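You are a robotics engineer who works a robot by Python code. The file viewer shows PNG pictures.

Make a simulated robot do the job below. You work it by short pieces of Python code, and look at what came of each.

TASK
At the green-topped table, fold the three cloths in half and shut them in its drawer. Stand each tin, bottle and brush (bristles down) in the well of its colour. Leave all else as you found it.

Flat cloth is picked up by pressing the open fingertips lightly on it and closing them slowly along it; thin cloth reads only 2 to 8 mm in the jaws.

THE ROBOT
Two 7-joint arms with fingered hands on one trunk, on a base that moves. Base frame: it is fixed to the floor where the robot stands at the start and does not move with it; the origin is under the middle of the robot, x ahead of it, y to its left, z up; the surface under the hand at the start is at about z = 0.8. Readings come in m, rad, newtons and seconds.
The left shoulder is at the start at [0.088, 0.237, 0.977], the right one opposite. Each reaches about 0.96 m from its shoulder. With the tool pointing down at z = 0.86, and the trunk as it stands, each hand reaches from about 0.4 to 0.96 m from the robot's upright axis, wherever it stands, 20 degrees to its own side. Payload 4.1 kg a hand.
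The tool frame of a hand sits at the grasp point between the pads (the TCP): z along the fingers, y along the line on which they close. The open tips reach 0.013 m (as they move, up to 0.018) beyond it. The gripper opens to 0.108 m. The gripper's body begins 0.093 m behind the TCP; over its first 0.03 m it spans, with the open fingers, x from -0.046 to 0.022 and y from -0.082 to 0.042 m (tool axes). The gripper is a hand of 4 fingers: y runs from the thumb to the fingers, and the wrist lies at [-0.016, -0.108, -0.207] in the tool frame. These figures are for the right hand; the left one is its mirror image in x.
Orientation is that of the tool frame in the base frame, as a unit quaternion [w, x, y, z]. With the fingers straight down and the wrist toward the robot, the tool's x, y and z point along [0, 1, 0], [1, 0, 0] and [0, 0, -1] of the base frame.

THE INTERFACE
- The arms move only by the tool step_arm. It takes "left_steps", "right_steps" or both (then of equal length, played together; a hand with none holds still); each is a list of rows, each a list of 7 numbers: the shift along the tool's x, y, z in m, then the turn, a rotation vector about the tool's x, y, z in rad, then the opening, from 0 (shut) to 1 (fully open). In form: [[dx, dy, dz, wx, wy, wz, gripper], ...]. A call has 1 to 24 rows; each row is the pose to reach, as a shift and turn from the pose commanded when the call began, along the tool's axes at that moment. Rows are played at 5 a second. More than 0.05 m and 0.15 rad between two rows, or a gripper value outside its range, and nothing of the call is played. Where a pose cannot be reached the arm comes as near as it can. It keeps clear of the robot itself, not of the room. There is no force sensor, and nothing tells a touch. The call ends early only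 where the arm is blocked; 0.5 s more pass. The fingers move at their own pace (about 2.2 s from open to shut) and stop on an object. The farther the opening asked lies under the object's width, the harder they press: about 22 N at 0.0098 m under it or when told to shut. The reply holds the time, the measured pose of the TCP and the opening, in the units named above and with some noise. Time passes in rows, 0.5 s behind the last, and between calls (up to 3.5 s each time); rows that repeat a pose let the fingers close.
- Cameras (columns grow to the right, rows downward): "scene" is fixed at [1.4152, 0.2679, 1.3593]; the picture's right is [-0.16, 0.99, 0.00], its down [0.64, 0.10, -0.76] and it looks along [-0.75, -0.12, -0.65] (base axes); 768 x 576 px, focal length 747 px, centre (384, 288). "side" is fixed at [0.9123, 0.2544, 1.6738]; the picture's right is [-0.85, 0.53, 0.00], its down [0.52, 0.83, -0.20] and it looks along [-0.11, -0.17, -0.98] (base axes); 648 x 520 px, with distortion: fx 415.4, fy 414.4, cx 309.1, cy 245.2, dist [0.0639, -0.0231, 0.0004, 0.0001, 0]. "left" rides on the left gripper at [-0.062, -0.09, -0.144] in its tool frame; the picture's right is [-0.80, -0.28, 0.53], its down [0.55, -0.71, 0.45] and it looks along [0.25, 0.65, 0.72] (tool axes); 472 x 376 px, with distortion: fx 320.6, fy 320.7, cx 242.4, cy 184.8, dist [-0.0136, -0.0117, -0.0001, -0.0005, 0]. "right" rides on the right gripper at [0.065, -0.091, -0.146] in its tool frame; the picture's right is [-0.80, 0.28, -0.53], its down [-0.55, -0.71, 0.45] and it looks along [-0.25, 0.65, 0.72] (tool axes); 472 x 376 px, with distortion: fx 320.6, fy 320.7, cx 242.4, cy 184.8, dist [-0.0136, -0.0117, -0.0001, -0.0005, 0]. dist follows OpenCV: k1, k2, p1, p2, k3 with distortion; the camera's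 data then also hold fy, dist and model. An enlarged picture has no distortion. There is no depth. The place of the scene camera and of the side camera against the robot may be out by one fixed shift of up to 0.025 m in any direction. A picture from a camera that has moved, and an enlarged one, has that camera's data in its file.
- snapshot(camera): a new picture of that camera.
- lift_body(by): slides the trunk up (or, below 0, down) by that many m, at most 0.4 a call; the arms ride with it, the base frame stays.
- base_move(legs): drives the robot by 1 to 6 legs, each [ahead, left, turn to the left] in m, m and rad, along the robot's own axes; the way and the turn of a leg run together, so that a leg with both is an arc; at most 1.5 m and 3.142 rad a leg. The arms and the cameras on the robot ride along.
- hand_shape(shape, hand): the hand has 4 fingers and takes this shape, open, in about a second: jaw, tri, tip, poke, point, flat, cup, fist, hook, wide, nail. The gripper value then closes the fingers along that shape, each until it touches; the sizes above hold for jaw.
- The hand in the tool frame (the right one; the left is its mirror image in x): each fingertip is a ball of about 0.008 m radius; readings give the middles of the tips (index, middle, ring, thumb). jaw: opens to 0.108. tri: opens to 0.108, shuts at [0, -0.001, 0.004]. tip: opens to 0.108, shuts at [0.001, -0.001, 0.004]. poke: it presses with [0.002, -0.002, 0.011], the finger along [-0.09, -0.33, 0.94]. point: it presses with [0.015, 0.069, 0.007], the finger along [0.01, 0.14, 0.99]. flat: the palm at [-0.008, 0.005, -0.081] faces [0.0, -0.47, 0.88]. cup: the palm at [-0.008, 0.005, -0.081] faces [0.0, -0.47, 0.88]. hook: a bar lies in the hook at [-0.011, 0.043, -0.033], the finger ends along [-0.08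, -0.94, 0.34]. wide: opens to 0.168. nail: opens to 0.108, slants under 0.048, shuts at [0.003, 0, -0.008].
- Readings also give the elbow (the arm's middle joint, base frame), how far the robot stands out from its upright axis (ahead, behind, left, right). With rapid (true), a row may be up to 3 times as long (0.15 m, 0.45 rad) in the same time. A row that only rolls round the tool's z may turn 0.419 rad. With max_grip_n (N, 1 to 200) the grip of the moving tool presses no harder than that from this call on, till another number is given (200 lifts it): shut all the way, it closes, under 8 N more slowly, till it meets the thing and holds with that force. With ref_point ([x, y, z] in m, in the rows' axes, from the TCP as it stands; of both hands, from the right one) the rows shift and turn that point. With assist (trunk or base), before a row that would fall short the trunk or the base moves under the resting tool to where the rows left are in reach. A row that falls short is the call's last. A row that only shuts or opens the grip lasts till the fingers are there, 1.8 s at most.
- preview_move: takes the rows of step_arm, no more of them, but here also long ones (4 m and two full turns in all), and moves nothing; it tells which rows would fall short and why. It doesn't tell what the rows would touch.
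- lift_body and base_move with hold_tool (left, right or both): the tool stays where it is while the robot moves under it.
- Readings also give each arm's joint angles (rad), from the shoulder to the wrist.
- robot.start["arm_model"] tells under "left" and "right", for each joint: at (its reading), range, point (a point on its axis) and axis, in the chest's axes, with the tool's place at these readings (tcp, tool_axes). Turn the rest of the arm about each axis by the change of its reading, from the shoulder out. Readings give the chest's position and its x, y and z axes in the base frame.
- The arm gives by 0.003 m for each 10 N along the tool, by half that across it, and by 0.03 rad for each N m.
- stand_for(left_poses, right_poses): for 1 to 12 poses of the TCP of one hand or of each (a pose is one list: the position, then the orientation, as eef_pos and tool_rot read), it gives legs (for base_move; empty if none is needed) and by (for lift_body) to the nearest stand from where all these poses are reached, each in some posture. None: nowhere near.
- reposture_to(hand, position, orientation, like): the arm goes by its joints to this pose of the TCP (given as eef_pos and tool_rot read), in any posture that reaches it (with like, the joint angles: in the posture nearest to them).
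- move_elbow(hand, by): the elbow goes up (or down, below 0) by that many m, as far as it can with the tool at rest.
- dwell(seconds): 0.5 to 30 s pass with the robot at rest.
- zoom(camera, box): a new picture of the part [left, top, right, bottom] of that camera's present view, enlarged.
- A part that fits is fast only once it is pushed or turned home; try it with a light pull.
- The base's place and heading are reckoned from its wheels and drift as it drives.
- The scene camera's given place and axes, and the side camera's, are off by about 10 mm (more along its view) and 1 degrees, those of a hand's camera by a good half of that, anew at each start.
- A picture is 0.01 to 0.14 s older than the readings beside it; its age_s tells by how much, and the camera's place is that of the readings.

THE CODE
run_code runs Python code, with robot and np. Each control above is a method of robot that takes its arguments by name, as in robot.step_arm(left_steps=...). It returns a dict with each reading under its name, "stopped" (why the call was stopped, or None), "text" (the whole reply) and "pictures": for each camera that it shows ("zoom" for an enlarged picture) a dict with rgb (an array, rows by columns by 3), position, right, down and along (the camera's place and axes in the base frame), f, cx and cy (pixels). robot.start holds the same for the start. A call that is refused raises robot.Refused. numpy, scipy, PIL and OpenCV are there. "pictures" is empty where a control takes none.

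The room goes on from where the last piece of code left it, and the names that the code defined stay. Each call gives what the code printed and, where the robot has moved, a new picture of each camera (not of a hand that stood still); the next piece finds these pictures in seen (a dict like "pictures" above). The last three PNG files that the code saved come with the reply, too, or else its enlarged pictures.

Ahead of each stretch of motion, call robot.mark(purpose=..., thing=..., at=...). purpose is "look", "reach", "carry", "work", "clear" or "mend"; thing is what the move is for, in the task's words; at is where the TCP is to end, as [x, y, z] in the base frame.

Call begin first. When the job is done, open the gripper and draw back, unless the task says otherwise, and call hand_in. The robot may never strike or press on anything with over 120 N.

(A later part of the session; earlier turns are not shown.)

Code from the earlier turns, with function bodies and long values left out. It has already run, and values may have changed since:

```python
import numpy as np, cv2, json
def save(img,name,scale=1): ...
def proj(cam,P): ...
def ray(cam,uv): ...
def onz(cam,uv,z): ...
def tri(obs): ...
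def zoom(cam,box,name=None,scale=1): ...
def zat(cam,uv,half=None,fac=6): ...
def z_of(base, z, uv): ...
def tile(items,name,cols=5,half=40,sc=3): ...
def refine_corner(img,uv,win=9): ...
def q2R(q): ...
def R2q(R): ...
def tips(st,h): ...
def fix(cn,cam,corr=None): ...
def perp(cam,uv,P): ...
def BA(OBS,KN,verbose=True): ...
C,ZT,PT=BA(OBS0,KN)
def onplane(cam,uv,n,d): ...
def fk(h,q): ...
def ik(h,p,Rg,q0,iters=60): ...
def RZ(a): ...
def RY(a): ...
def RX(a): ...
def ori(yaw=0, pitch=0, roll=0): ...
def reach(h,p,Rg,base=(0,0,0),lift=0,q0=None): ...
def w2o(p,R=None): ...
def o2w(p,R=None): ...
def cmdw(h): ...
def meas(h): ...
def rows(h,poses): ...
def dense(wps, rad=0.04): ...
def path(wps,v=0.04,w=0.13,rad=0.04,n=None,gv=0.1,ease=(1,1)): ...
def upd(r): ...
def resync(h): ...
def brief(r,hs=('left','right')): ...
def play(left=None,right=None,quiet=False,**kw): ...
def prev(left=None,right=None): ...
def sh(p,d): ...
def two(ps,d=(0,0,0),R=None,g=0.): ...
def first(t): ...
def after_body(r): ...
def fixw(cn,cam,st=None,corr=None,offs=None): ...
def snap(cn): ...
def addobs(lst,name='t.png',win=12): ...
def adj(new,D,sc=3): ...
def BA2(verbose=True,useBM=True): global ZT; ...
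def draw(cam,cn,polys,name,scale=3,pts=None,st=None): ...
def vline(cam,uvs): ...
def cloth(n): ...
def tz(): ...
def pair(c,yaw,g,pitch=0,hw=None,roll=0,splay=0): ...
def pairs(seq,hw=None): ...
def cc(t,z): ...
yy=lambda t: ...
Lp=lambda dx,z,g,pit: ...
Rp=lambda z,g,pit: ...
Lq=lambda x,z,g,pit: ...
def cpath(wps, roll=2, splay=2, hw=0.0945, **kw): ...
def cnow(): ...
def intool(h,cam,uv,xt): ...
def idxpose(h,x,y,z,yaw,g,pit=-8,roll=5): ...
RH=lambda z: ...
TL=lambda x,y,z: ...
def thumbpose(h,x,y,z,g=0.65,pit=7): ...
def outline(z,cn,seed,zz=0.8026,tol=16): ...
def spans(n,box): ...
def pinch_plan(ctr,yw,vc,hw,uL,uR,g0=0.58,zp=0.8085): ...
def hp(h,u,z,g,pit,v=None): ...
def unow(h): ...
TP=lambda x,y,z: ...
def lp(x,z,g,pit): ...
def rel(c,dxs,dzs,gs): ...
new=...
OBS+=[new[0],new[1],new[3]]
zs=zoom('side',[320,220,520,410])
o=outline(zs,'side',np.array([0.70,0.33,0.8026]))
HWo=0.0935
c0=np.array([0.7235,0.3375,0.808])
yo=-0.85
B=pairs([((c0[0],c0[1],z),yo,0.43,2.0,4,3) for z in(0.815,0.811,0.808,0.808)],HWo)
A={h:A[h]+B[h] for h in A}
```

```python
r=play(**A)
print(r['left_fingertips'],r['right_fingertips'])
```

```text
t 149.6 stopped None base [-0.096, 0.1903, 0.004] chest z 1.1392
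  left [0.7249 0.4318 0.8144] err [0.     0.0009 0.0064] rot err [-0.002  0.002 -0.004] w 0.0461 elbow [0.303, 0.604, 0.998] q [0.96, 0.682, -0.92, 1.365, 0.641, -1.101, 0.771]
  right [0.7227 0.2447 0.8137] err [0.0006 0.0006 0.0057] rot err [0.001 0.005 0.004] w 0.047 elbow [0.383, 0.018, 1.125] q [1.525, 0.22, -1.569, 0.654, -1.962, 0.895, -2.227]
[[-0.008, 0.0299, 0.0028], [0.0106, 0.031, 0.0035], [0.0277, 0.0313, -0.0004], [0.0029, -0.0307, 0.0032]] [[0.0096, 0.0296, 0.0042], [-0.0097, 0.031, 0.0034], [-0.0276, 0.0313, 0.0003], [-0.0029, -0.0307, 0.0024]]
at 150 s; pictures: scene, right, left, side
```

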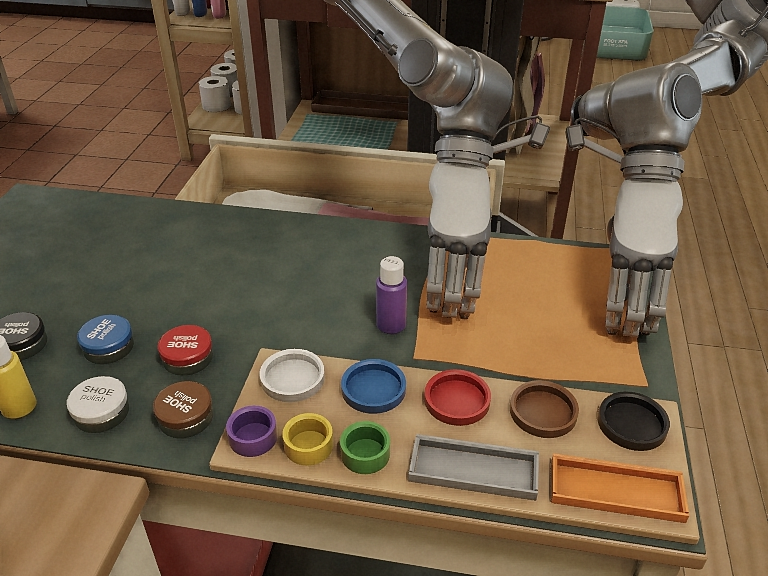

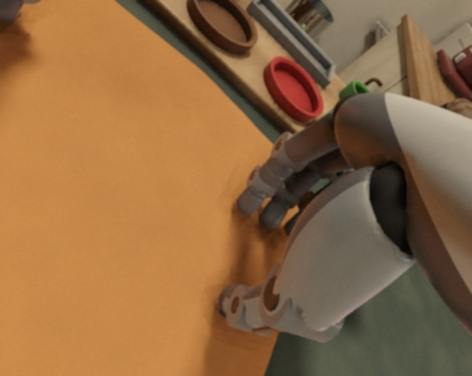

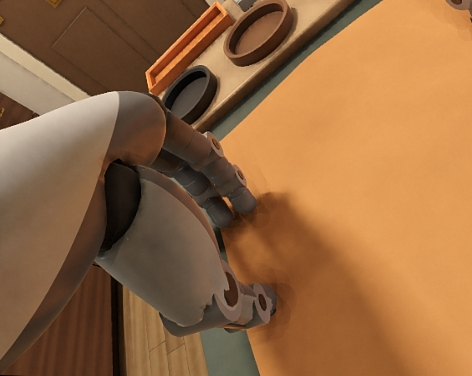

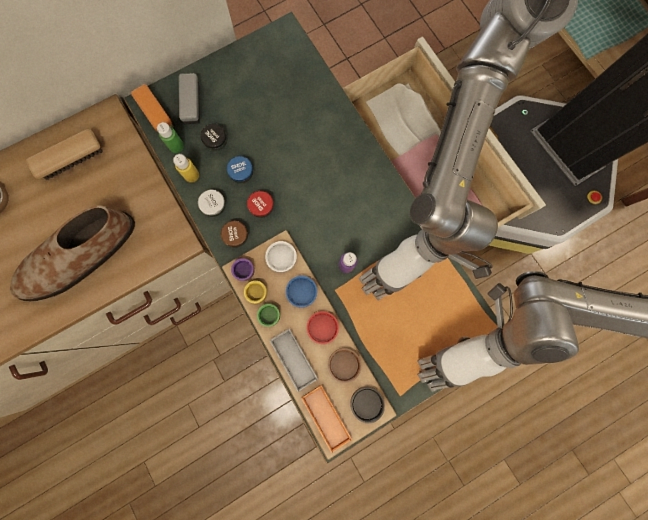

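```python
robot.mark(purpose='work',thing='orange cloth',at=[0.714,0.3375,0.81])
seq=[(0.39,0,2.0),(0.355,0,2.0),(0.32,0,1.9),(0.29,-.001,1.3),(0.26,-.003,0.3),(0.23,-.005,-0.7),(0.2,-.007,-1.3)]
def sq(seq,z=0.8085): return pairs([((c0[0]+dx,c0[1],z),yo,g,p,4,3) for g,dx,p in seq],HWo)
r=play(**sq(seq))
print(r['left_fingertips'],r['right_fingertips'])
a=zoom('left',[170,170,330,330]);b=zoom('right',[170,170,330,330])
from PIL import Image
Image.fromarray(np.hstack([a['rgb'],b['rgb']])).save('a.png')
```

```text
t 151.7 stopped None base [-0.0958, 0.1903, 0.004] chest z 1.1391
  left [0.7202 0.4311 0.8142] err [0.0023 0.0001 0.0057] rot err [-0.006 -0.015  0.   ] w 0.0227 elbow [0.306, 0.603, 1.002] q [0.97, 0.684, -0.918, 1.368, 0.681, -1.141, 0.759]
  right [0.7186 0.2436 0.8136] err [ 0.0035 -0.0004  0.0051] rot err [ 0.005 -0.01  -0.009] w 0.0195 elbow [0.383, 0.017, 1.125] q [1.524, 0.222, -1.552, 0.644, -1.927, 0.927, -2.258]
[[-0.0082, 0.0208, 0.0042], [0.01, 0.0172, 0.004], [0.0271, 0.0165, 0.0002], [0.0009, -0.0138, 0.0016]] [[0.0075, 0.0164, 0.0043], [-0.0095, 0.0153, 0.0027], [-0.0272, 0.0123, 0.0001], [0.0008, -0.0098, 0.0012]]
at 152 s; pictures: scene, right, left, side, a.png
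```

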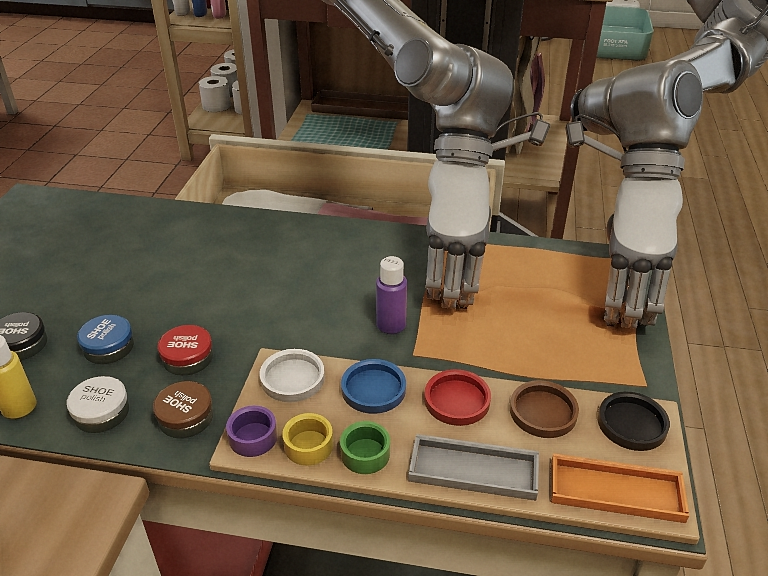

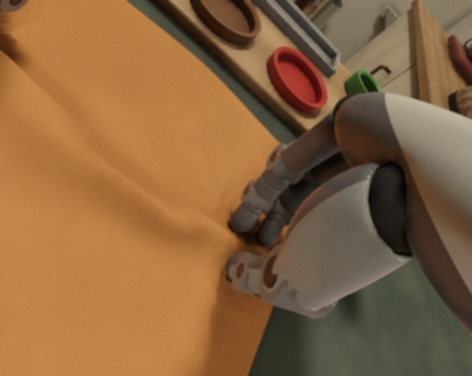

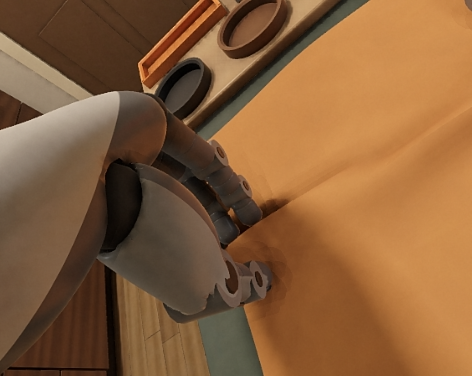

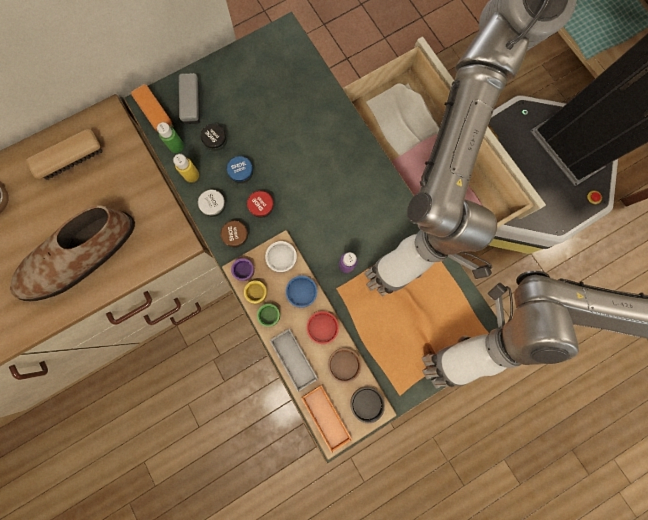

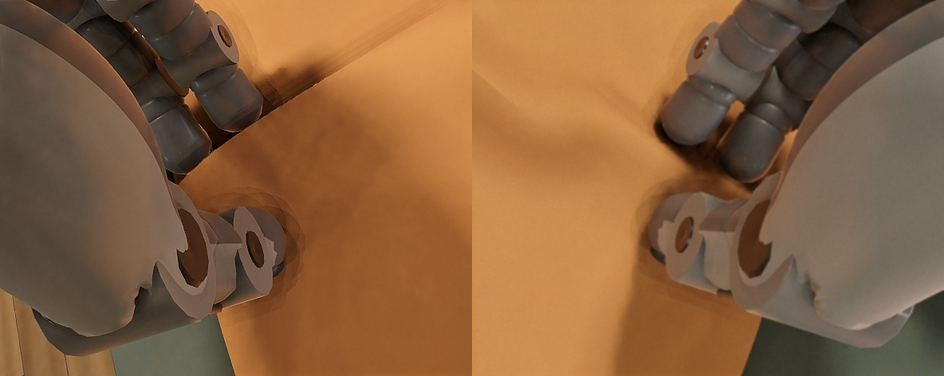

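```python
zoom('scene',[410,225,680,400],'b.png')
zs=zoom('side',[320,220,520,410],'c.png')
o=outline(zs,'side',np.array([0.78,0.33,0.8026]))
for y in(0.22,0.245,0.29,0.335,0.38,0.43,0.45):
    s=o[abs(o[:,1]-y)<0.003];print(y,s[:,0].min().round(4),s[:,0].max().round(4))
```

```text
0.22 0.7562 0.8241
0.245 0.7645 0.8257
0.29 0.6016 0.8328
0.335 0.6014 0.8375
0.38 0.6054 0.8347
0.43 0.6095 0.8326
0.45 0.6083 0.8324
at 152 s; pictures: b.png, c.png
```

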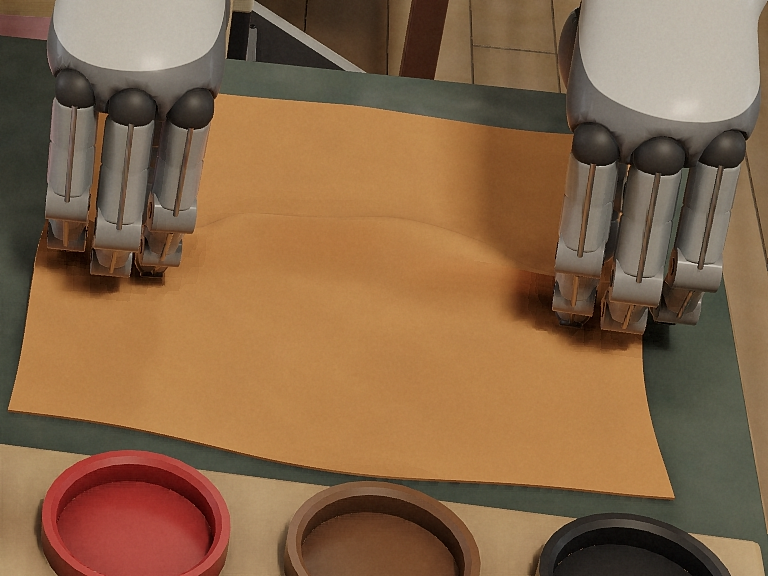

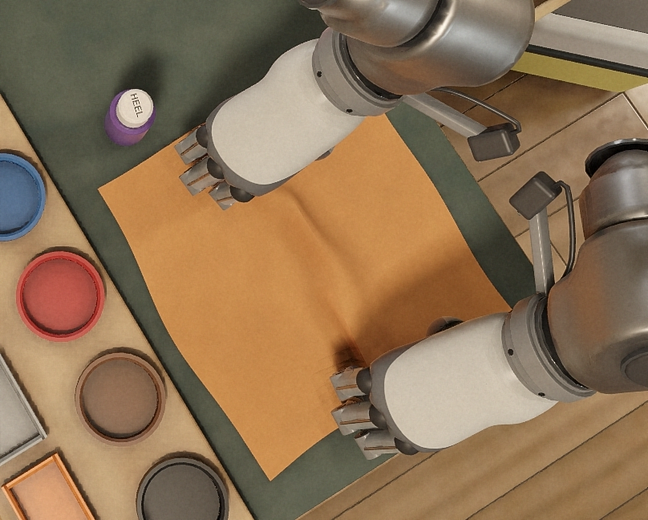

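```python
seq=[(0.165,-.009,-1.5),(0.13,-.011,-1.3),(0.09,-.012,-0.6),(0.05,-.012,0.2),(0,-.012,1)]
r=play(**sq(seq))
print(r['left_fingertips'],r['right_fingertips'])
a=zoom('left',[170,170,330,330]);b=zoom('right',[170,170,330,330])
Image.fromarray(np.hstack([a['rgb'],b['rgb']])).save('a.png')
zoom('scene',[410,225,680,400],'b.png');None
```

```text
t 153.4 stopped None base [-0.0961, 0.1903, 0.004] chest z 1.1391
  left [0.7138 0.4314 0.8149] err [0.0009 0.0004 0.0064] rot err [-0.005 -0.014 -0.003] w 0.0051 elbow [0.297, 0.612, 0.995] q [0.937, 0.7, -0.911, 1.419, 0.628, -1.126, 0.792]
  right [0.7099 0.2433 0.8144] err [-0.0002 -0.0007  0.0059] rot err [ 0.002 -0.001 -0.005] w 0.0102 elbow [0.384, 0.007, 1.131] q [1.536, 0.251, -1.583, 0.738, -1.972, 0.923, -2.164]
[[-0.0085, 0.0217, 0.0035], [0.01, 0.0092, 0.0045], [0.027, 0.005, -0.0001], [-0.0005, -0.0094, 0.0039]] [[0.0084, 0.0216, 0.004], [-0.0095, 0.0147, 0.0049], [-0.0273, 0.0039, 0.0005], [0.0021, -0.0085, 0.0043]]
at 154 s; pictures: scene, right, left, side, a.png, b.png
```

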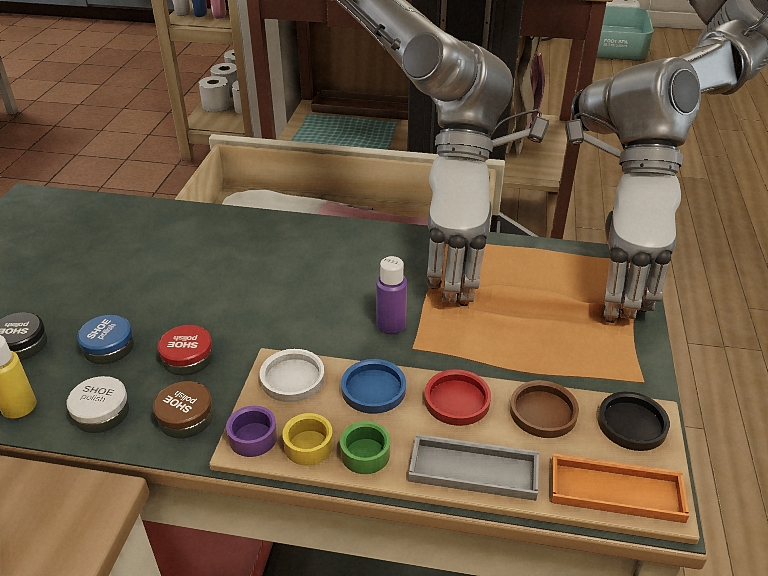

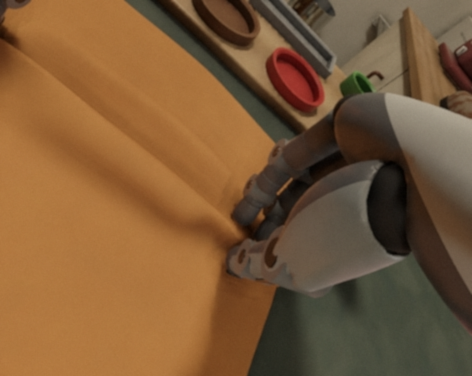

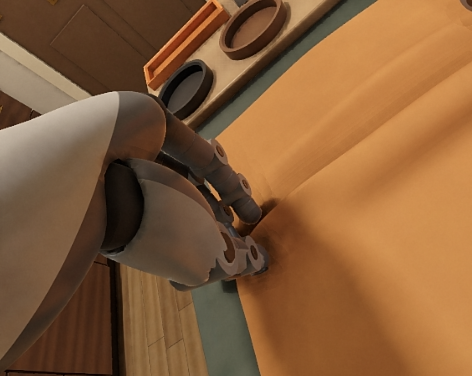

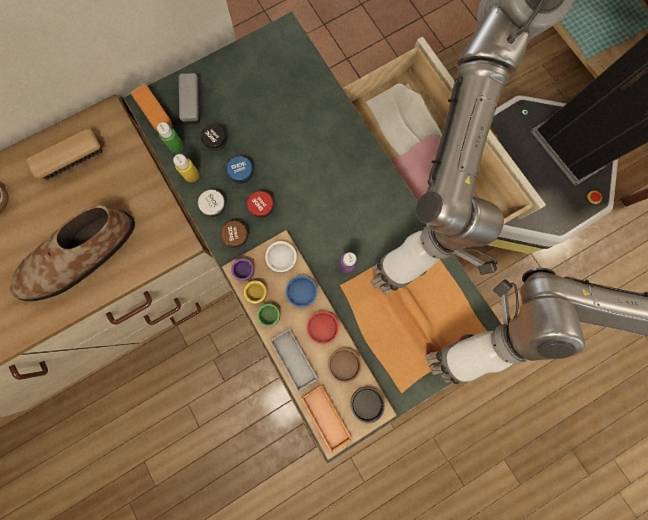

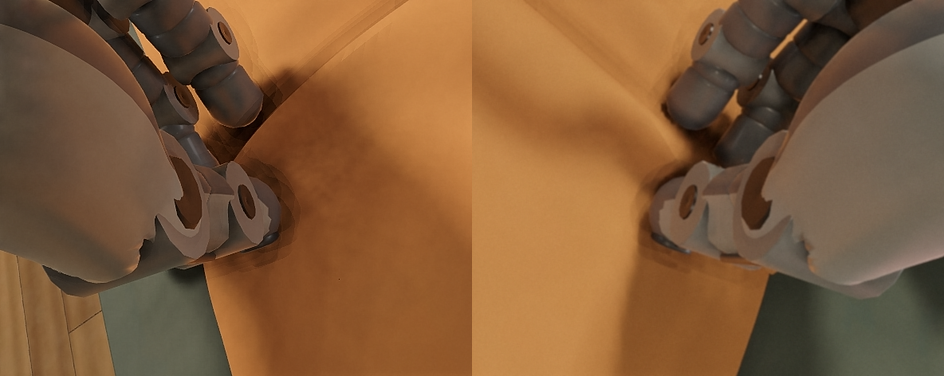

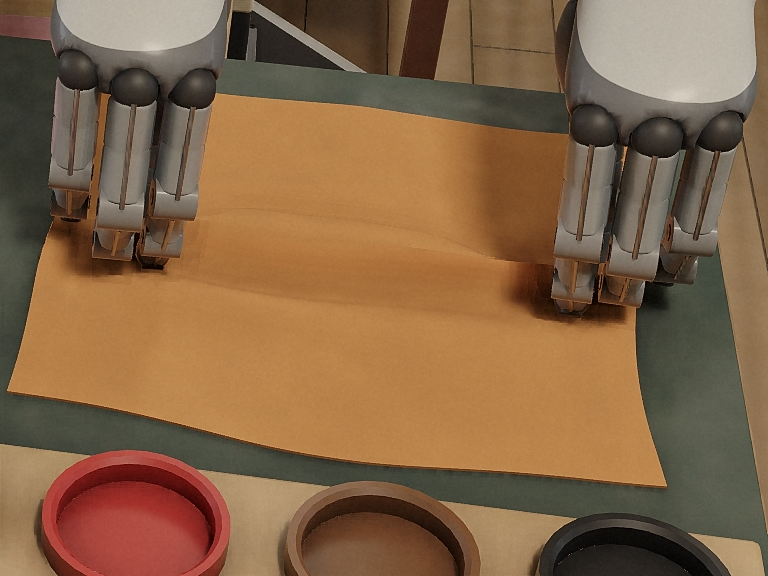

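```python
S=[((c0[0]-0.012,c0[1],z),yo,0,1,4,3) for z in(0.810,0.8115,0.8125,0.8135,0.8145)]
r=play(**pairs(S,HWo))
print(r['left_fingertips'],r['right_fingertips'])
a=zoom('left',[170,170,330,330]);b=zoom('right',[170,170,330,330])
Image.fromarray(np.hstack([a['rgb'],b['rgb']])).save('a.png')
zoom('scene',[410,225,680,400],'b.png');None
```

```text
t 155.8 stopped None base [-0.096, 0.1903, 0.004] chest z 1.139
  left [0.7127 0.4318 0.8145] err [-0.0002  0.0008 -0.    ] rot err [-0.006 -0.004 -0.004] w 0.0003 elbow [0.297, 0.613, 0.996] q [0.939, 0.705, -0.909, 1.431, 0.637, -1.14, 0.791]
  right [0.7096 0.2455 0.8151] err [-0.0005  0.0015  0.0006] rot err [ 0.002 -0.001 -0.005] w 0.0042 elbow [0.385, 0.0059, 1.134] q [1.541, 0.257, -1.587, 0.756, -1.974, 0.929, -2.15]
[[-0.0082, 0.0133, 0.0035], [0.01, 0.0092, 0.0045], [0.028, 0.0086, -0.0005], [-0.0012, -0.0003, 0.0029]] [[0.0081, 0.0164, 0.0035], [-0.0099, 0.0113, 0.0047], [-0.0268, 0.0119, -0.0007], [0.0026, 0.0008, 0.0019]]
at 156 s; pictures: scene, right, side, a.png, b.png
```

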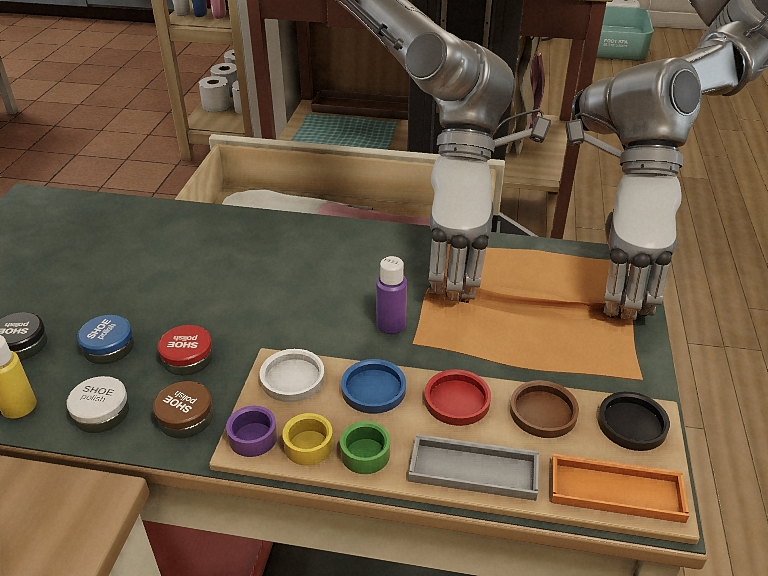

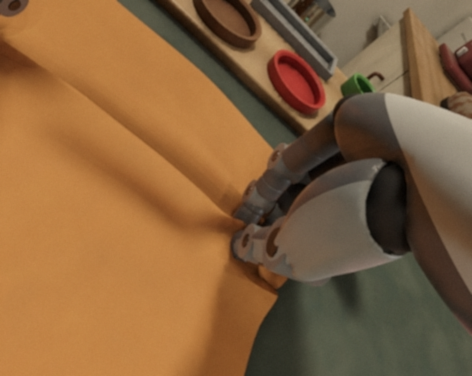

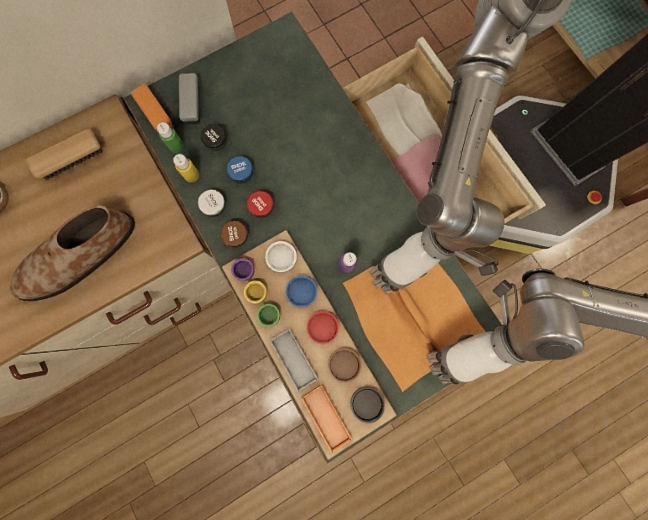

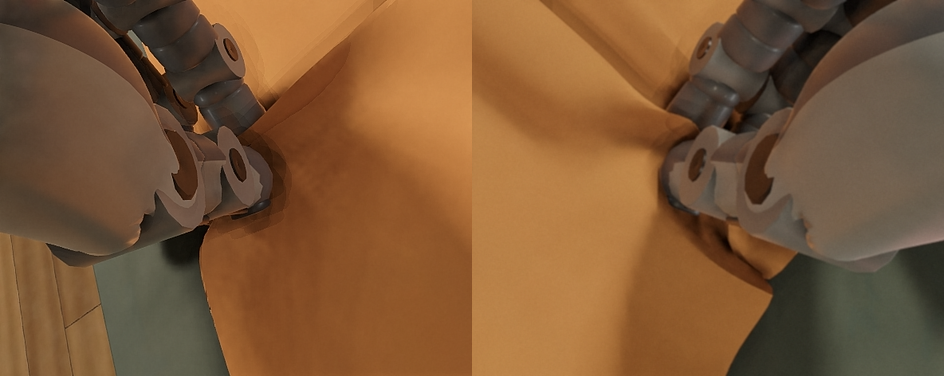

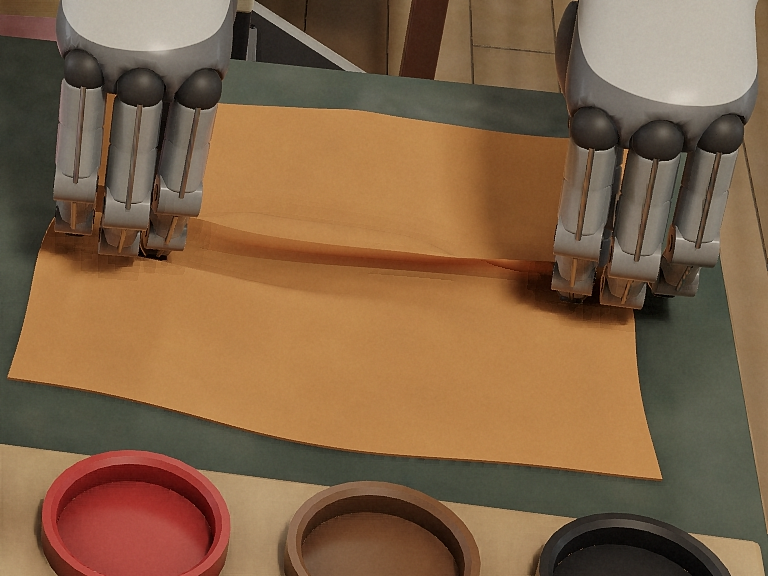

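```python
robot.mark(purpose='work',thing='orange cloth',at=[0.70,0.3375,0.95])
S=[((c0[0]-0.012,c0[1],z),yo,0,1,4,3) for z in(0.818,0.825,0.835,0.847,0.857)]
r=play(**pairs(S,HWo))
print(r['left_fingertips'],r['right_fingertips'])
a=zoom('left',[170,170,330,330]);b=zoom('right',[170,170,330,330])
Image.fromarray(np.hstack([a['rgb'],b['rgb']])).save('a.png')
zoom('scene',[410,205,680,400],'b.png');None
```

```text
t 157.3 stopped None base [-0.096, 0.1903, 0.004] chest z 1.1389
  left [0.7133 0.4324 0.8569] err [ 0.0004  0.0014 -0.0001] rot err [-0.006 -0.004 -0.004] w 0.0 elbow [0.303, 0.618, 1.015] q [0.981, 0.731, -0.878, 1.477, 0.684, -1.21, 0.778]
  right [0.7094 0.2451 0.857 ] err [-0.0007  0.0011 -0.    ] rot err [ 0.003  0.001 -0.004] w 0.0042 elbow [0.387, -0.003, 1.16] q [1.595, 0.3, -1.569, 0.81, -1.941, 0.979, -2.161]
[[-0.0082, 0.0133, 0.0035], [0.01, 0.0092, 0.0045], [0.028, 0.0086, -0.0005], [-0.0025, 0.0003, 0.0032]] [[0.0081, 0.0164, 0.0035], [-0.0099, 0.0113, 0.0047], [-0.0268, 0.0119, -0.0007], [0.0026, 0.0008, 0.0019]]
at 157 s; pictures: scene, right, left, side, a.png, b.png
```

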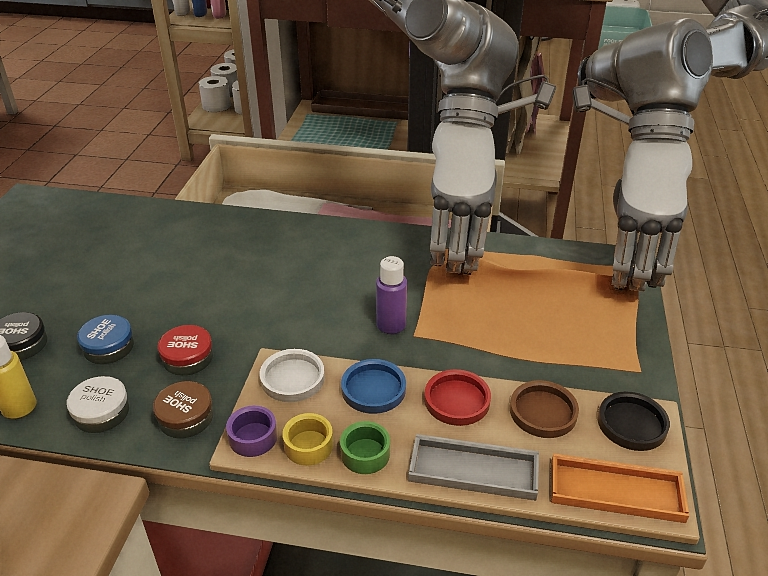

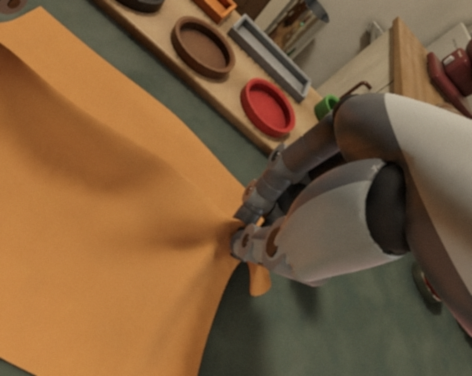

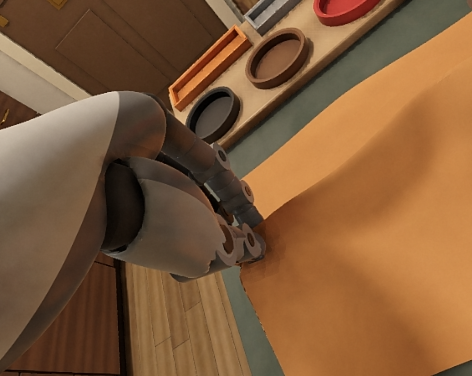

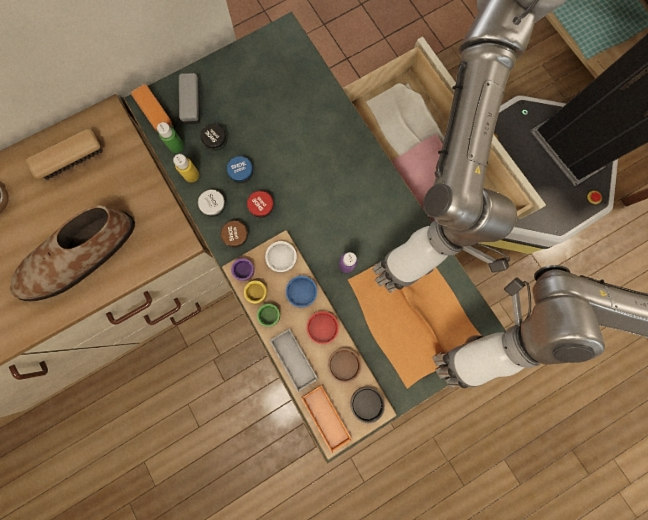

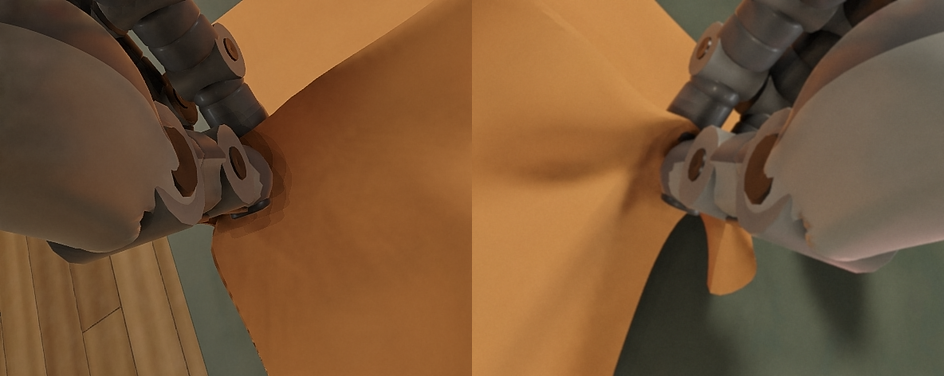

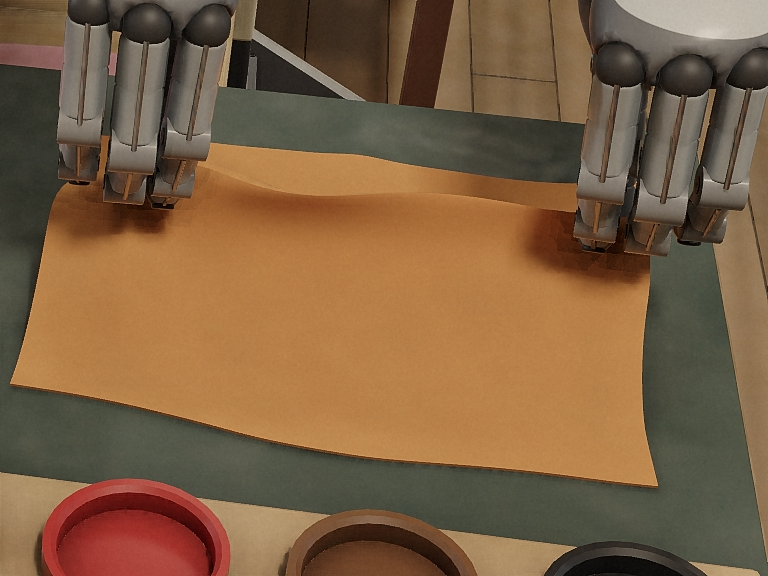

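```python
A=cpath([(cnow(),yo,0,1),((0.703,0.3375,0.955),yo,0,1),((0.61,0.28,0.962),-1.1,0,2),((0.535,0.125,0.95),-1.4,0,3)],roll=3,splay=2.5,hw=HWo,v=[0.022,0.028,0.028],rad=0.05)
print(len(A['left']),prev(**A))
B=cpath([(cnow(),yo,0,1),((0.535,0.125,0.95),-1.4,0,3),((0.533,0.121,0.832),-1.4,0,4),((0.505,0.121,0.792),-1.4,0,4),((0.463,0.121,0.752),-1.4,0,4),((0.424,0.121,0.73),-1.4,0,4),((0.394,0.121,0.73),-1.4,0,4)],roll=2,splay=2,hw=HWo,v=0.04)
print(len(B['left']),prev(**B))
```

```text
16 every row is in reach
left fingertips at the last pose, as now bent (base frame): [[0.55, 0.215, 0.948], [0.546, 0.233, 0.946], [0.546, 0.251, 0.952], [0.536, 0.221, 0.947]]
right fingertips at the last pose, as now bent (base frame): [[0.548, 0.045, 0.947], [0.545, 0.027, 0.947], [0.544, 0.01, 0.952], [0.534, 0.039, 0.948]]
16 every row is in reach
left fingertips at the last pose, as now bent (base frame): [[0.409, 0.209, 0.728], [0.405, 0.228, 0.726], [0.405, 0.246, 0.731], [0.396, 0.216, 0.727]]
right fingertips at the last pose, as now bent (base frame): [[0.408, 0.04, 0.728], [0.404, 0.022, 0.727], [0.403, 0.005, 0.731], [0.393, 0.035, 0.728]]
at 157 s; pictures: scene, side
```

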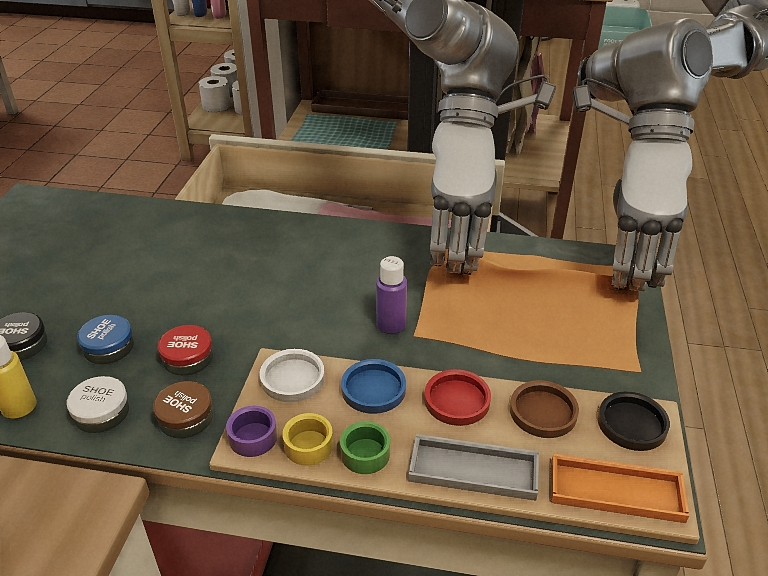

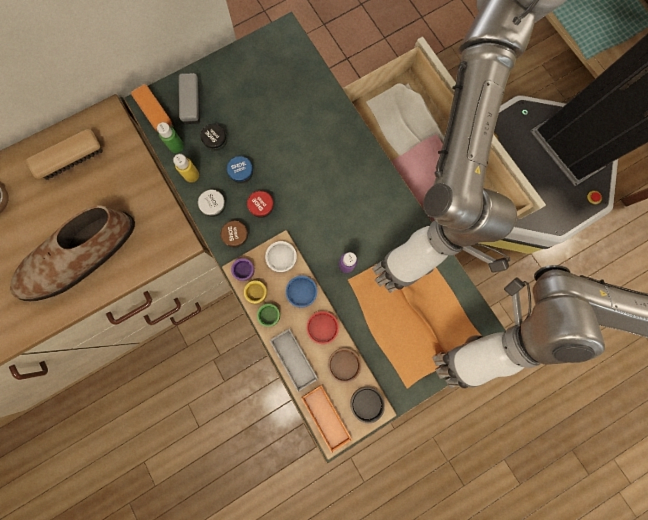

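```python
robot.mark(purpose='carry',thing='orange cloth',at=[0.424,0.121,0.73])
r=play(**A)
print(r['left_fingertips'],r['right_fingertips'])
zoom('scene',[280,60,520,250],'b.png');None
```

```text
t 161.9 stopped None base [-0.096, 0.1903, 0.004] chest z 1.1372
  left [0.5365 0.2198 0.9503] err [-0.0008  0.0013  0.0003] rot err [0.    0.    0.001] w 0.0 elbow [0.341, 0.542, 1.021] q [1.103, 0.545, -0.976, 2.07, 0.595, -1.822, 1.311]
  right [0.5318 0.0329 0.9499] err [-0.0009  0.0014 -0.0001] rot err [ 0.001  0.002 -0.   ] w 0.0042 elbow [0.297, -0.264, 1.268] q [1.691, 1.086, -1.588, 1.936, -2.063, 1.143, -1.787]
[[-0.0081, 0.0147, 0.0031], [0.01, 0.0092, 0.0045], [0.0284, 0.007, 0.0], [-0.0025, 0.0003, 0.0032]] [[0.0081, 0.0164, 0.0035], [-0.0099, 0.0113, 0.0047], [-0.0268, 0.0119, -0.0007], [0.0026, 0.0008, 0.0019]]
at 162 s; pictures: scene, right, left, side, b.png
```

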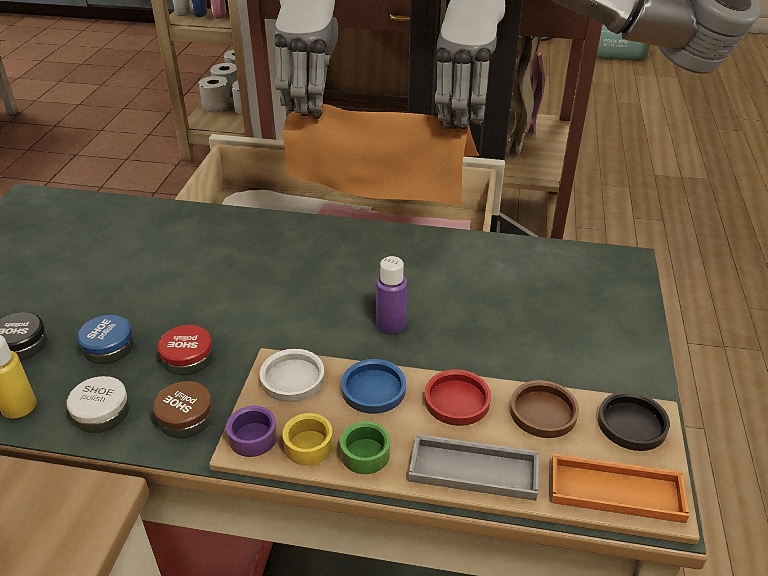

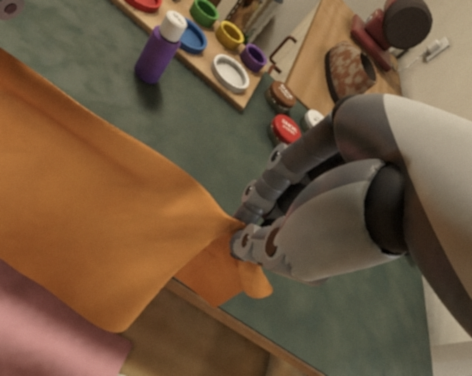

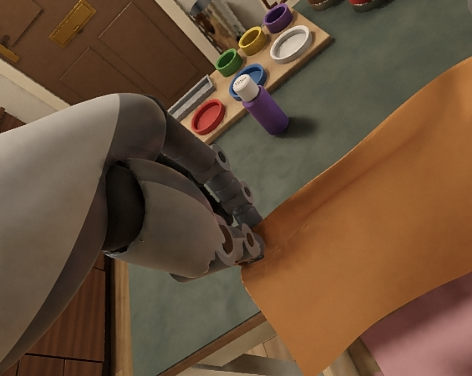

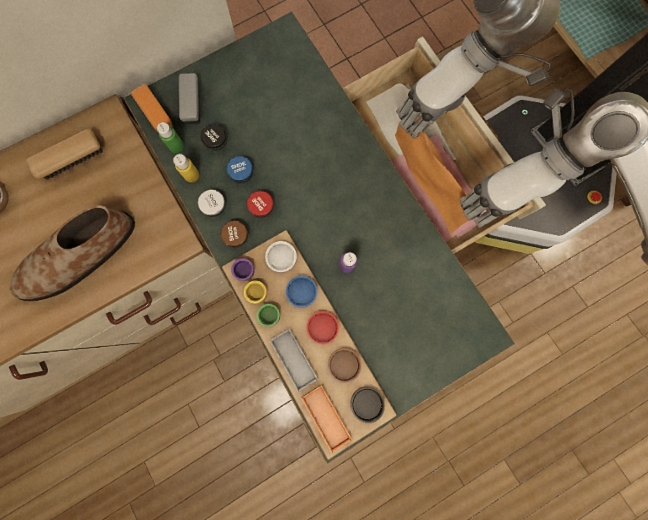

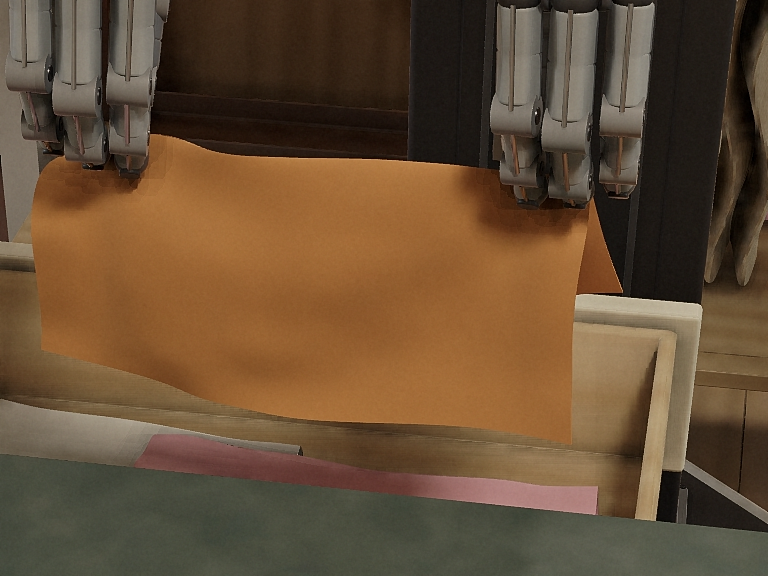

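```python
zsc=zoom('scene',[280,60,520,250]);zsi=zoom('side',[380,100,500,250],'a.png');zl=zoom('left',[220,200,472,376],'b.png');zr=zoom('right',[0,180,300,376],'c.png')
print(zsc['rgb'].shape,zsi['rgb'].shape,zl['rgb'].shape,zr['rgb'].shape)
```

```text
(576, 768, 3) (520, 648, 3) (376, 472, 3) (376, 472, 3)
at 162 s; pictures: a.png, b.png, c.png
```

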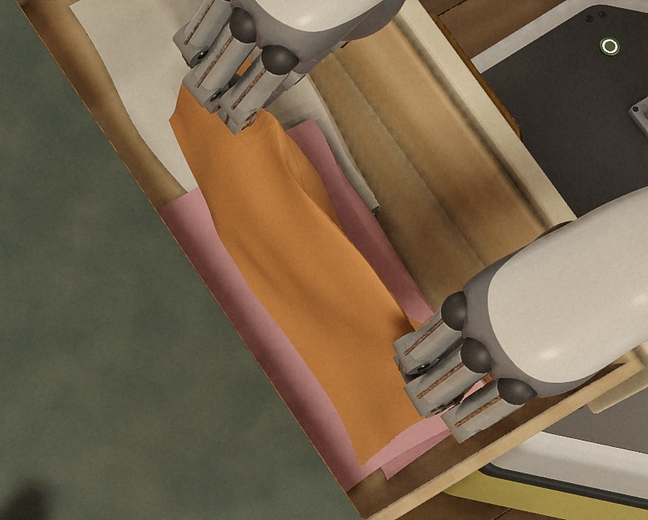

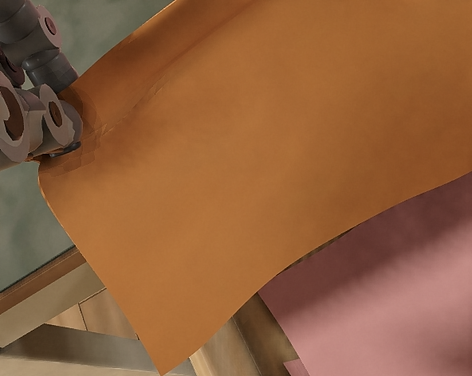

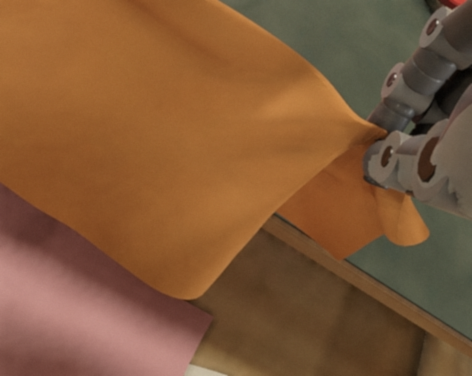

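```python
cs,ci,cl,cr=fixw('scene',zsc),fixw('side',zsi),fixw('left',zl),fixw('right',zr)
print('fl',tri([(cs,(571,443)),(ci,(359,466))]))
print('fr',tri([(cs,(42,349)),(ci,(169,121)),(cr,(343,259))]))
print('nl',tri([(cs,(622,292)),(cl,(162,377))]))
print('nr ray', [onz(cr,(188,299),z) for z in (0.82,0.83,0.84,0.85)])
print('flap',[onz(cr,(420,243),z) for z in (0.88,0.9,0.92)])
```

```text
fl (array([0.5642, 0.2368, 0.8341]), [0.00028175052570341823, 0.00028175052570336755])
fr (array([ 0.5398, -0.0089,  0.8457]), [0.0013255944977326004, 0.0014595748628409573, 0.0027481890160627586])
nl (array([0.4786, 0.252 , 0.8633]), [0.0002446297852718138, 0.0002446297852718978])
nr ray [array([[0.4939, 0.0484, 0.82  ]]), array([[0.4914, 0.0505, 0.83  ]]), array([[0.489 , 0.0527, 0.84  ]]), array([[0.4865, 0.0549, 0.85  ]])]
flap [array([[ 0.5544, -0.0358,  0.88  ]]), array([[ 0.5423, -0.0222,  0.9   ]]), array([[ 0.5302, -0.0086,  0.92  ]])]
at 162 s; pictures: none, as the robot has not moved
```

```python
a=zoom('right',[150,200,300,320],'a.png',2);b=zoom('right',[70,260,190,356],'b.png',2);c=zoom('side',[385,105,445,165],'c.png')
```

```text
at 162 s; pictures: a.png, b.png, c.png
```

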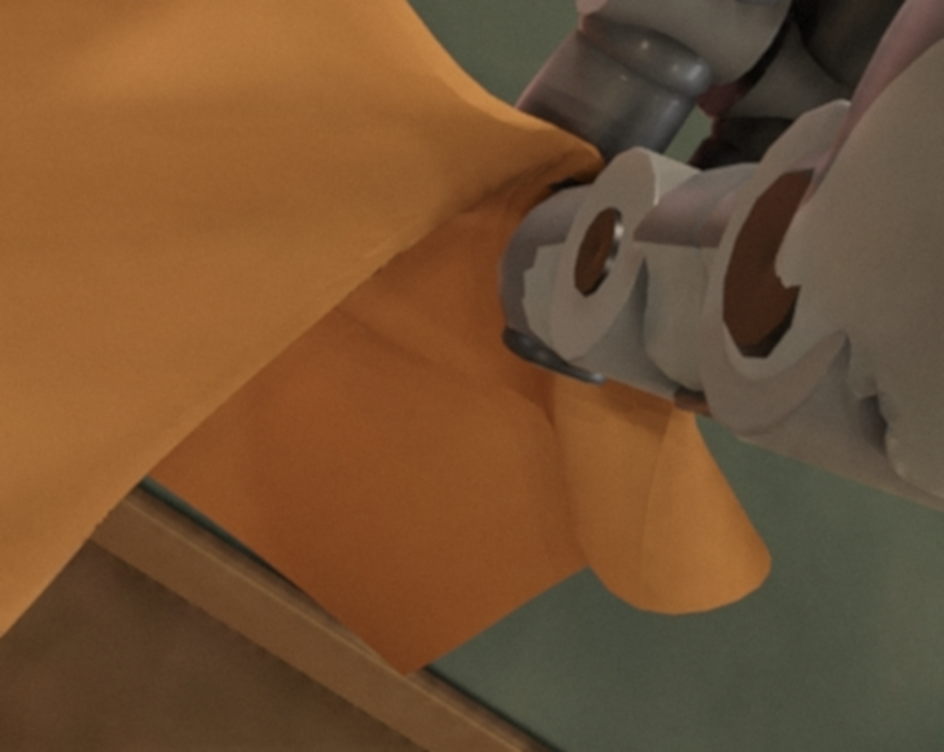

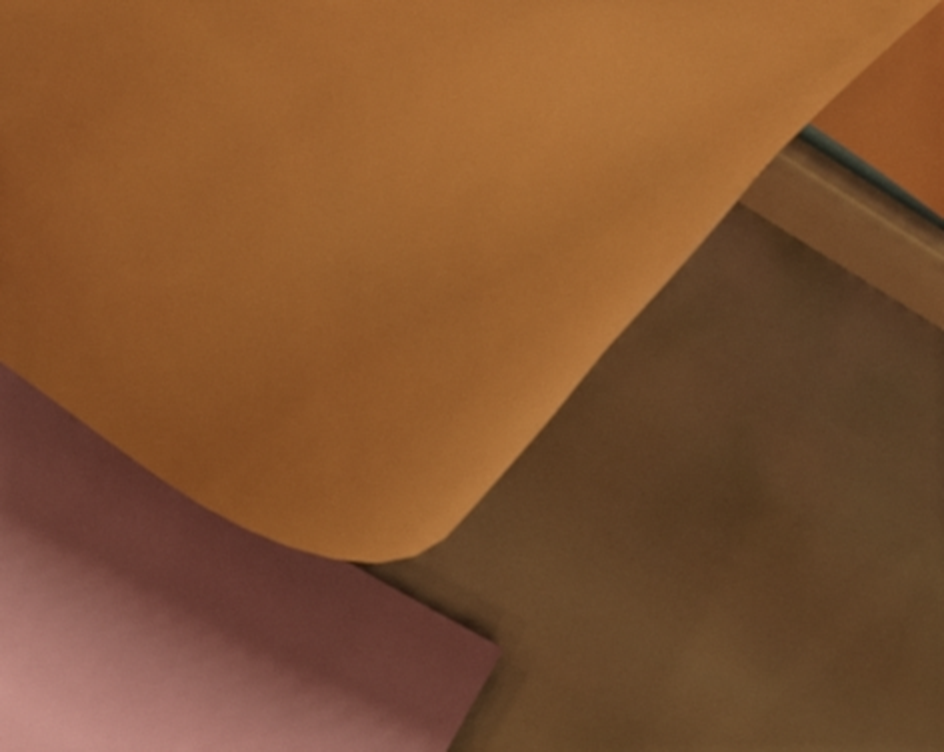

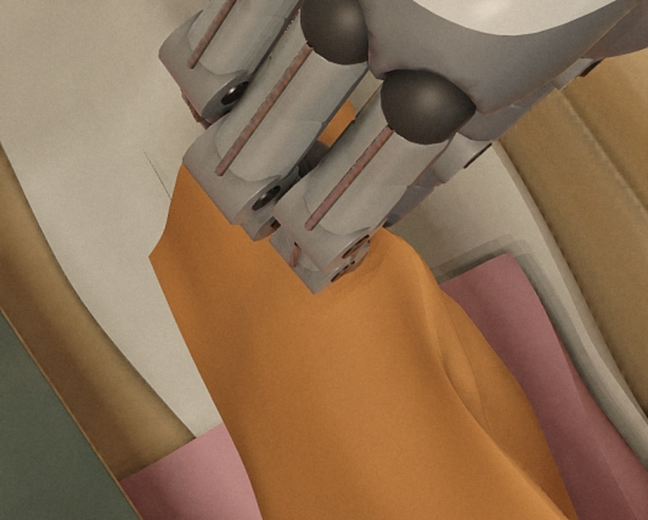

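```python
def tilt(c,dz,pitch,yaw=-1.4,g=0,roll=3,splay=2.5,S=0.186):
    hw=np.sqrt(S**2-dz**2)/2;a,b=pair(c,yaw,g,pitch,hw,roll,splay);e=np.array([0,0,dz/2])
    return (a[0]+e,a[1],g),(b[0]-e,b[1],g)
def tpath(keys,n,**kw):
    # keys: rows of (x,y,z,dz,pitch,g); smooth interpolation
    from scipy.interpolate import PchipInterpolator as Pc
    K=np.array(keys,float);d=np.linalg.norm(np.diff(K[:,:4],axis=0),axis=1)+0.002*abs(np.diff(K[:,4]))*0.3+0.1*abs(np.diff(K[:,5]));s=np.r_[0,np.cumsum(d)]
    k=np.ones(n)
    if n>=4:k[[0,1,-2,-1]]=[.4,.8,.8,.4]
    Q=Pc(s,K)(np.cumsum(k)/k.sum()*s[-1]);L=[];Rr=[]
    for q in Q:
        a,b=tilt(q[:3],q[3],q[4],g=float(np.clip(q[5],0,1)),**kw);L.append(a);Rr.append(b)
    return dict(left=L,right=Rr)
A=tpath([(0.535,0.125,0.95,0,3,0),(0.515,0.121,0.895,0.075,20,0)],6)
print(prev(**A))
r=play(**A)
print(r['left_fingertips'],r['right_fingertips'])
zsc=zoom('scene',[280,80,520,260],'b.png')
```

```text
every row is in reach
left fingertips at the last pose, as now bent (base frame): [[0.531, 0.202, 0.935], [0.527, 0.22, 0.932], [0.524, 0.238, 0.936], [0.517, 0.209, 0.93]]
right fingertips at the last pose, as now bent (base frame): [[0.529, 0.049, 0.86], [0.526, 0.031, 0.858], [0.523, 0.014, 0.862], [0.514, 0.044, 0.856]]
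t 163.9 stopped None base [-0.096, 0.1903, 0.004] chest z 1.1371
  left [0.5166 0.2071 0.9326] err [-0.0004  0.001   0.0001] rot err [-0.     0.005  0.004] w 0.0 elbow [0.325, 0.548, 0.987] q [1.021, 0.541, -1.169, 2.185, 0.166, -1.791, 1.424]
  right [0.5124 0.0377 0.8577] err [-0.0005  0.0018  0.0002] rot err [ 0.005 -0.003 -0.001] w 0.0042 elbow [0.321, -0.255, 1.193] q [1.485, 0.986, -1.653, 2.189, -2.728, 1.347, -1.323]
[[-0.0095, 0.0153, 0.0023], [0.01, 0.0092, 0.0045], [0.0284, 0.007, 0.0], [-0.0015, 0.0003, 0.0021]] [[0.0066, 0.0161, 0.0034], [-0.0099, 0.0113, 0.0047], [-0.0268, 0.0119, -0.0007], [0.0026, 0.0008, 0.0019]]
at 164 s; pictures: scene, right, left, side, b.png
```

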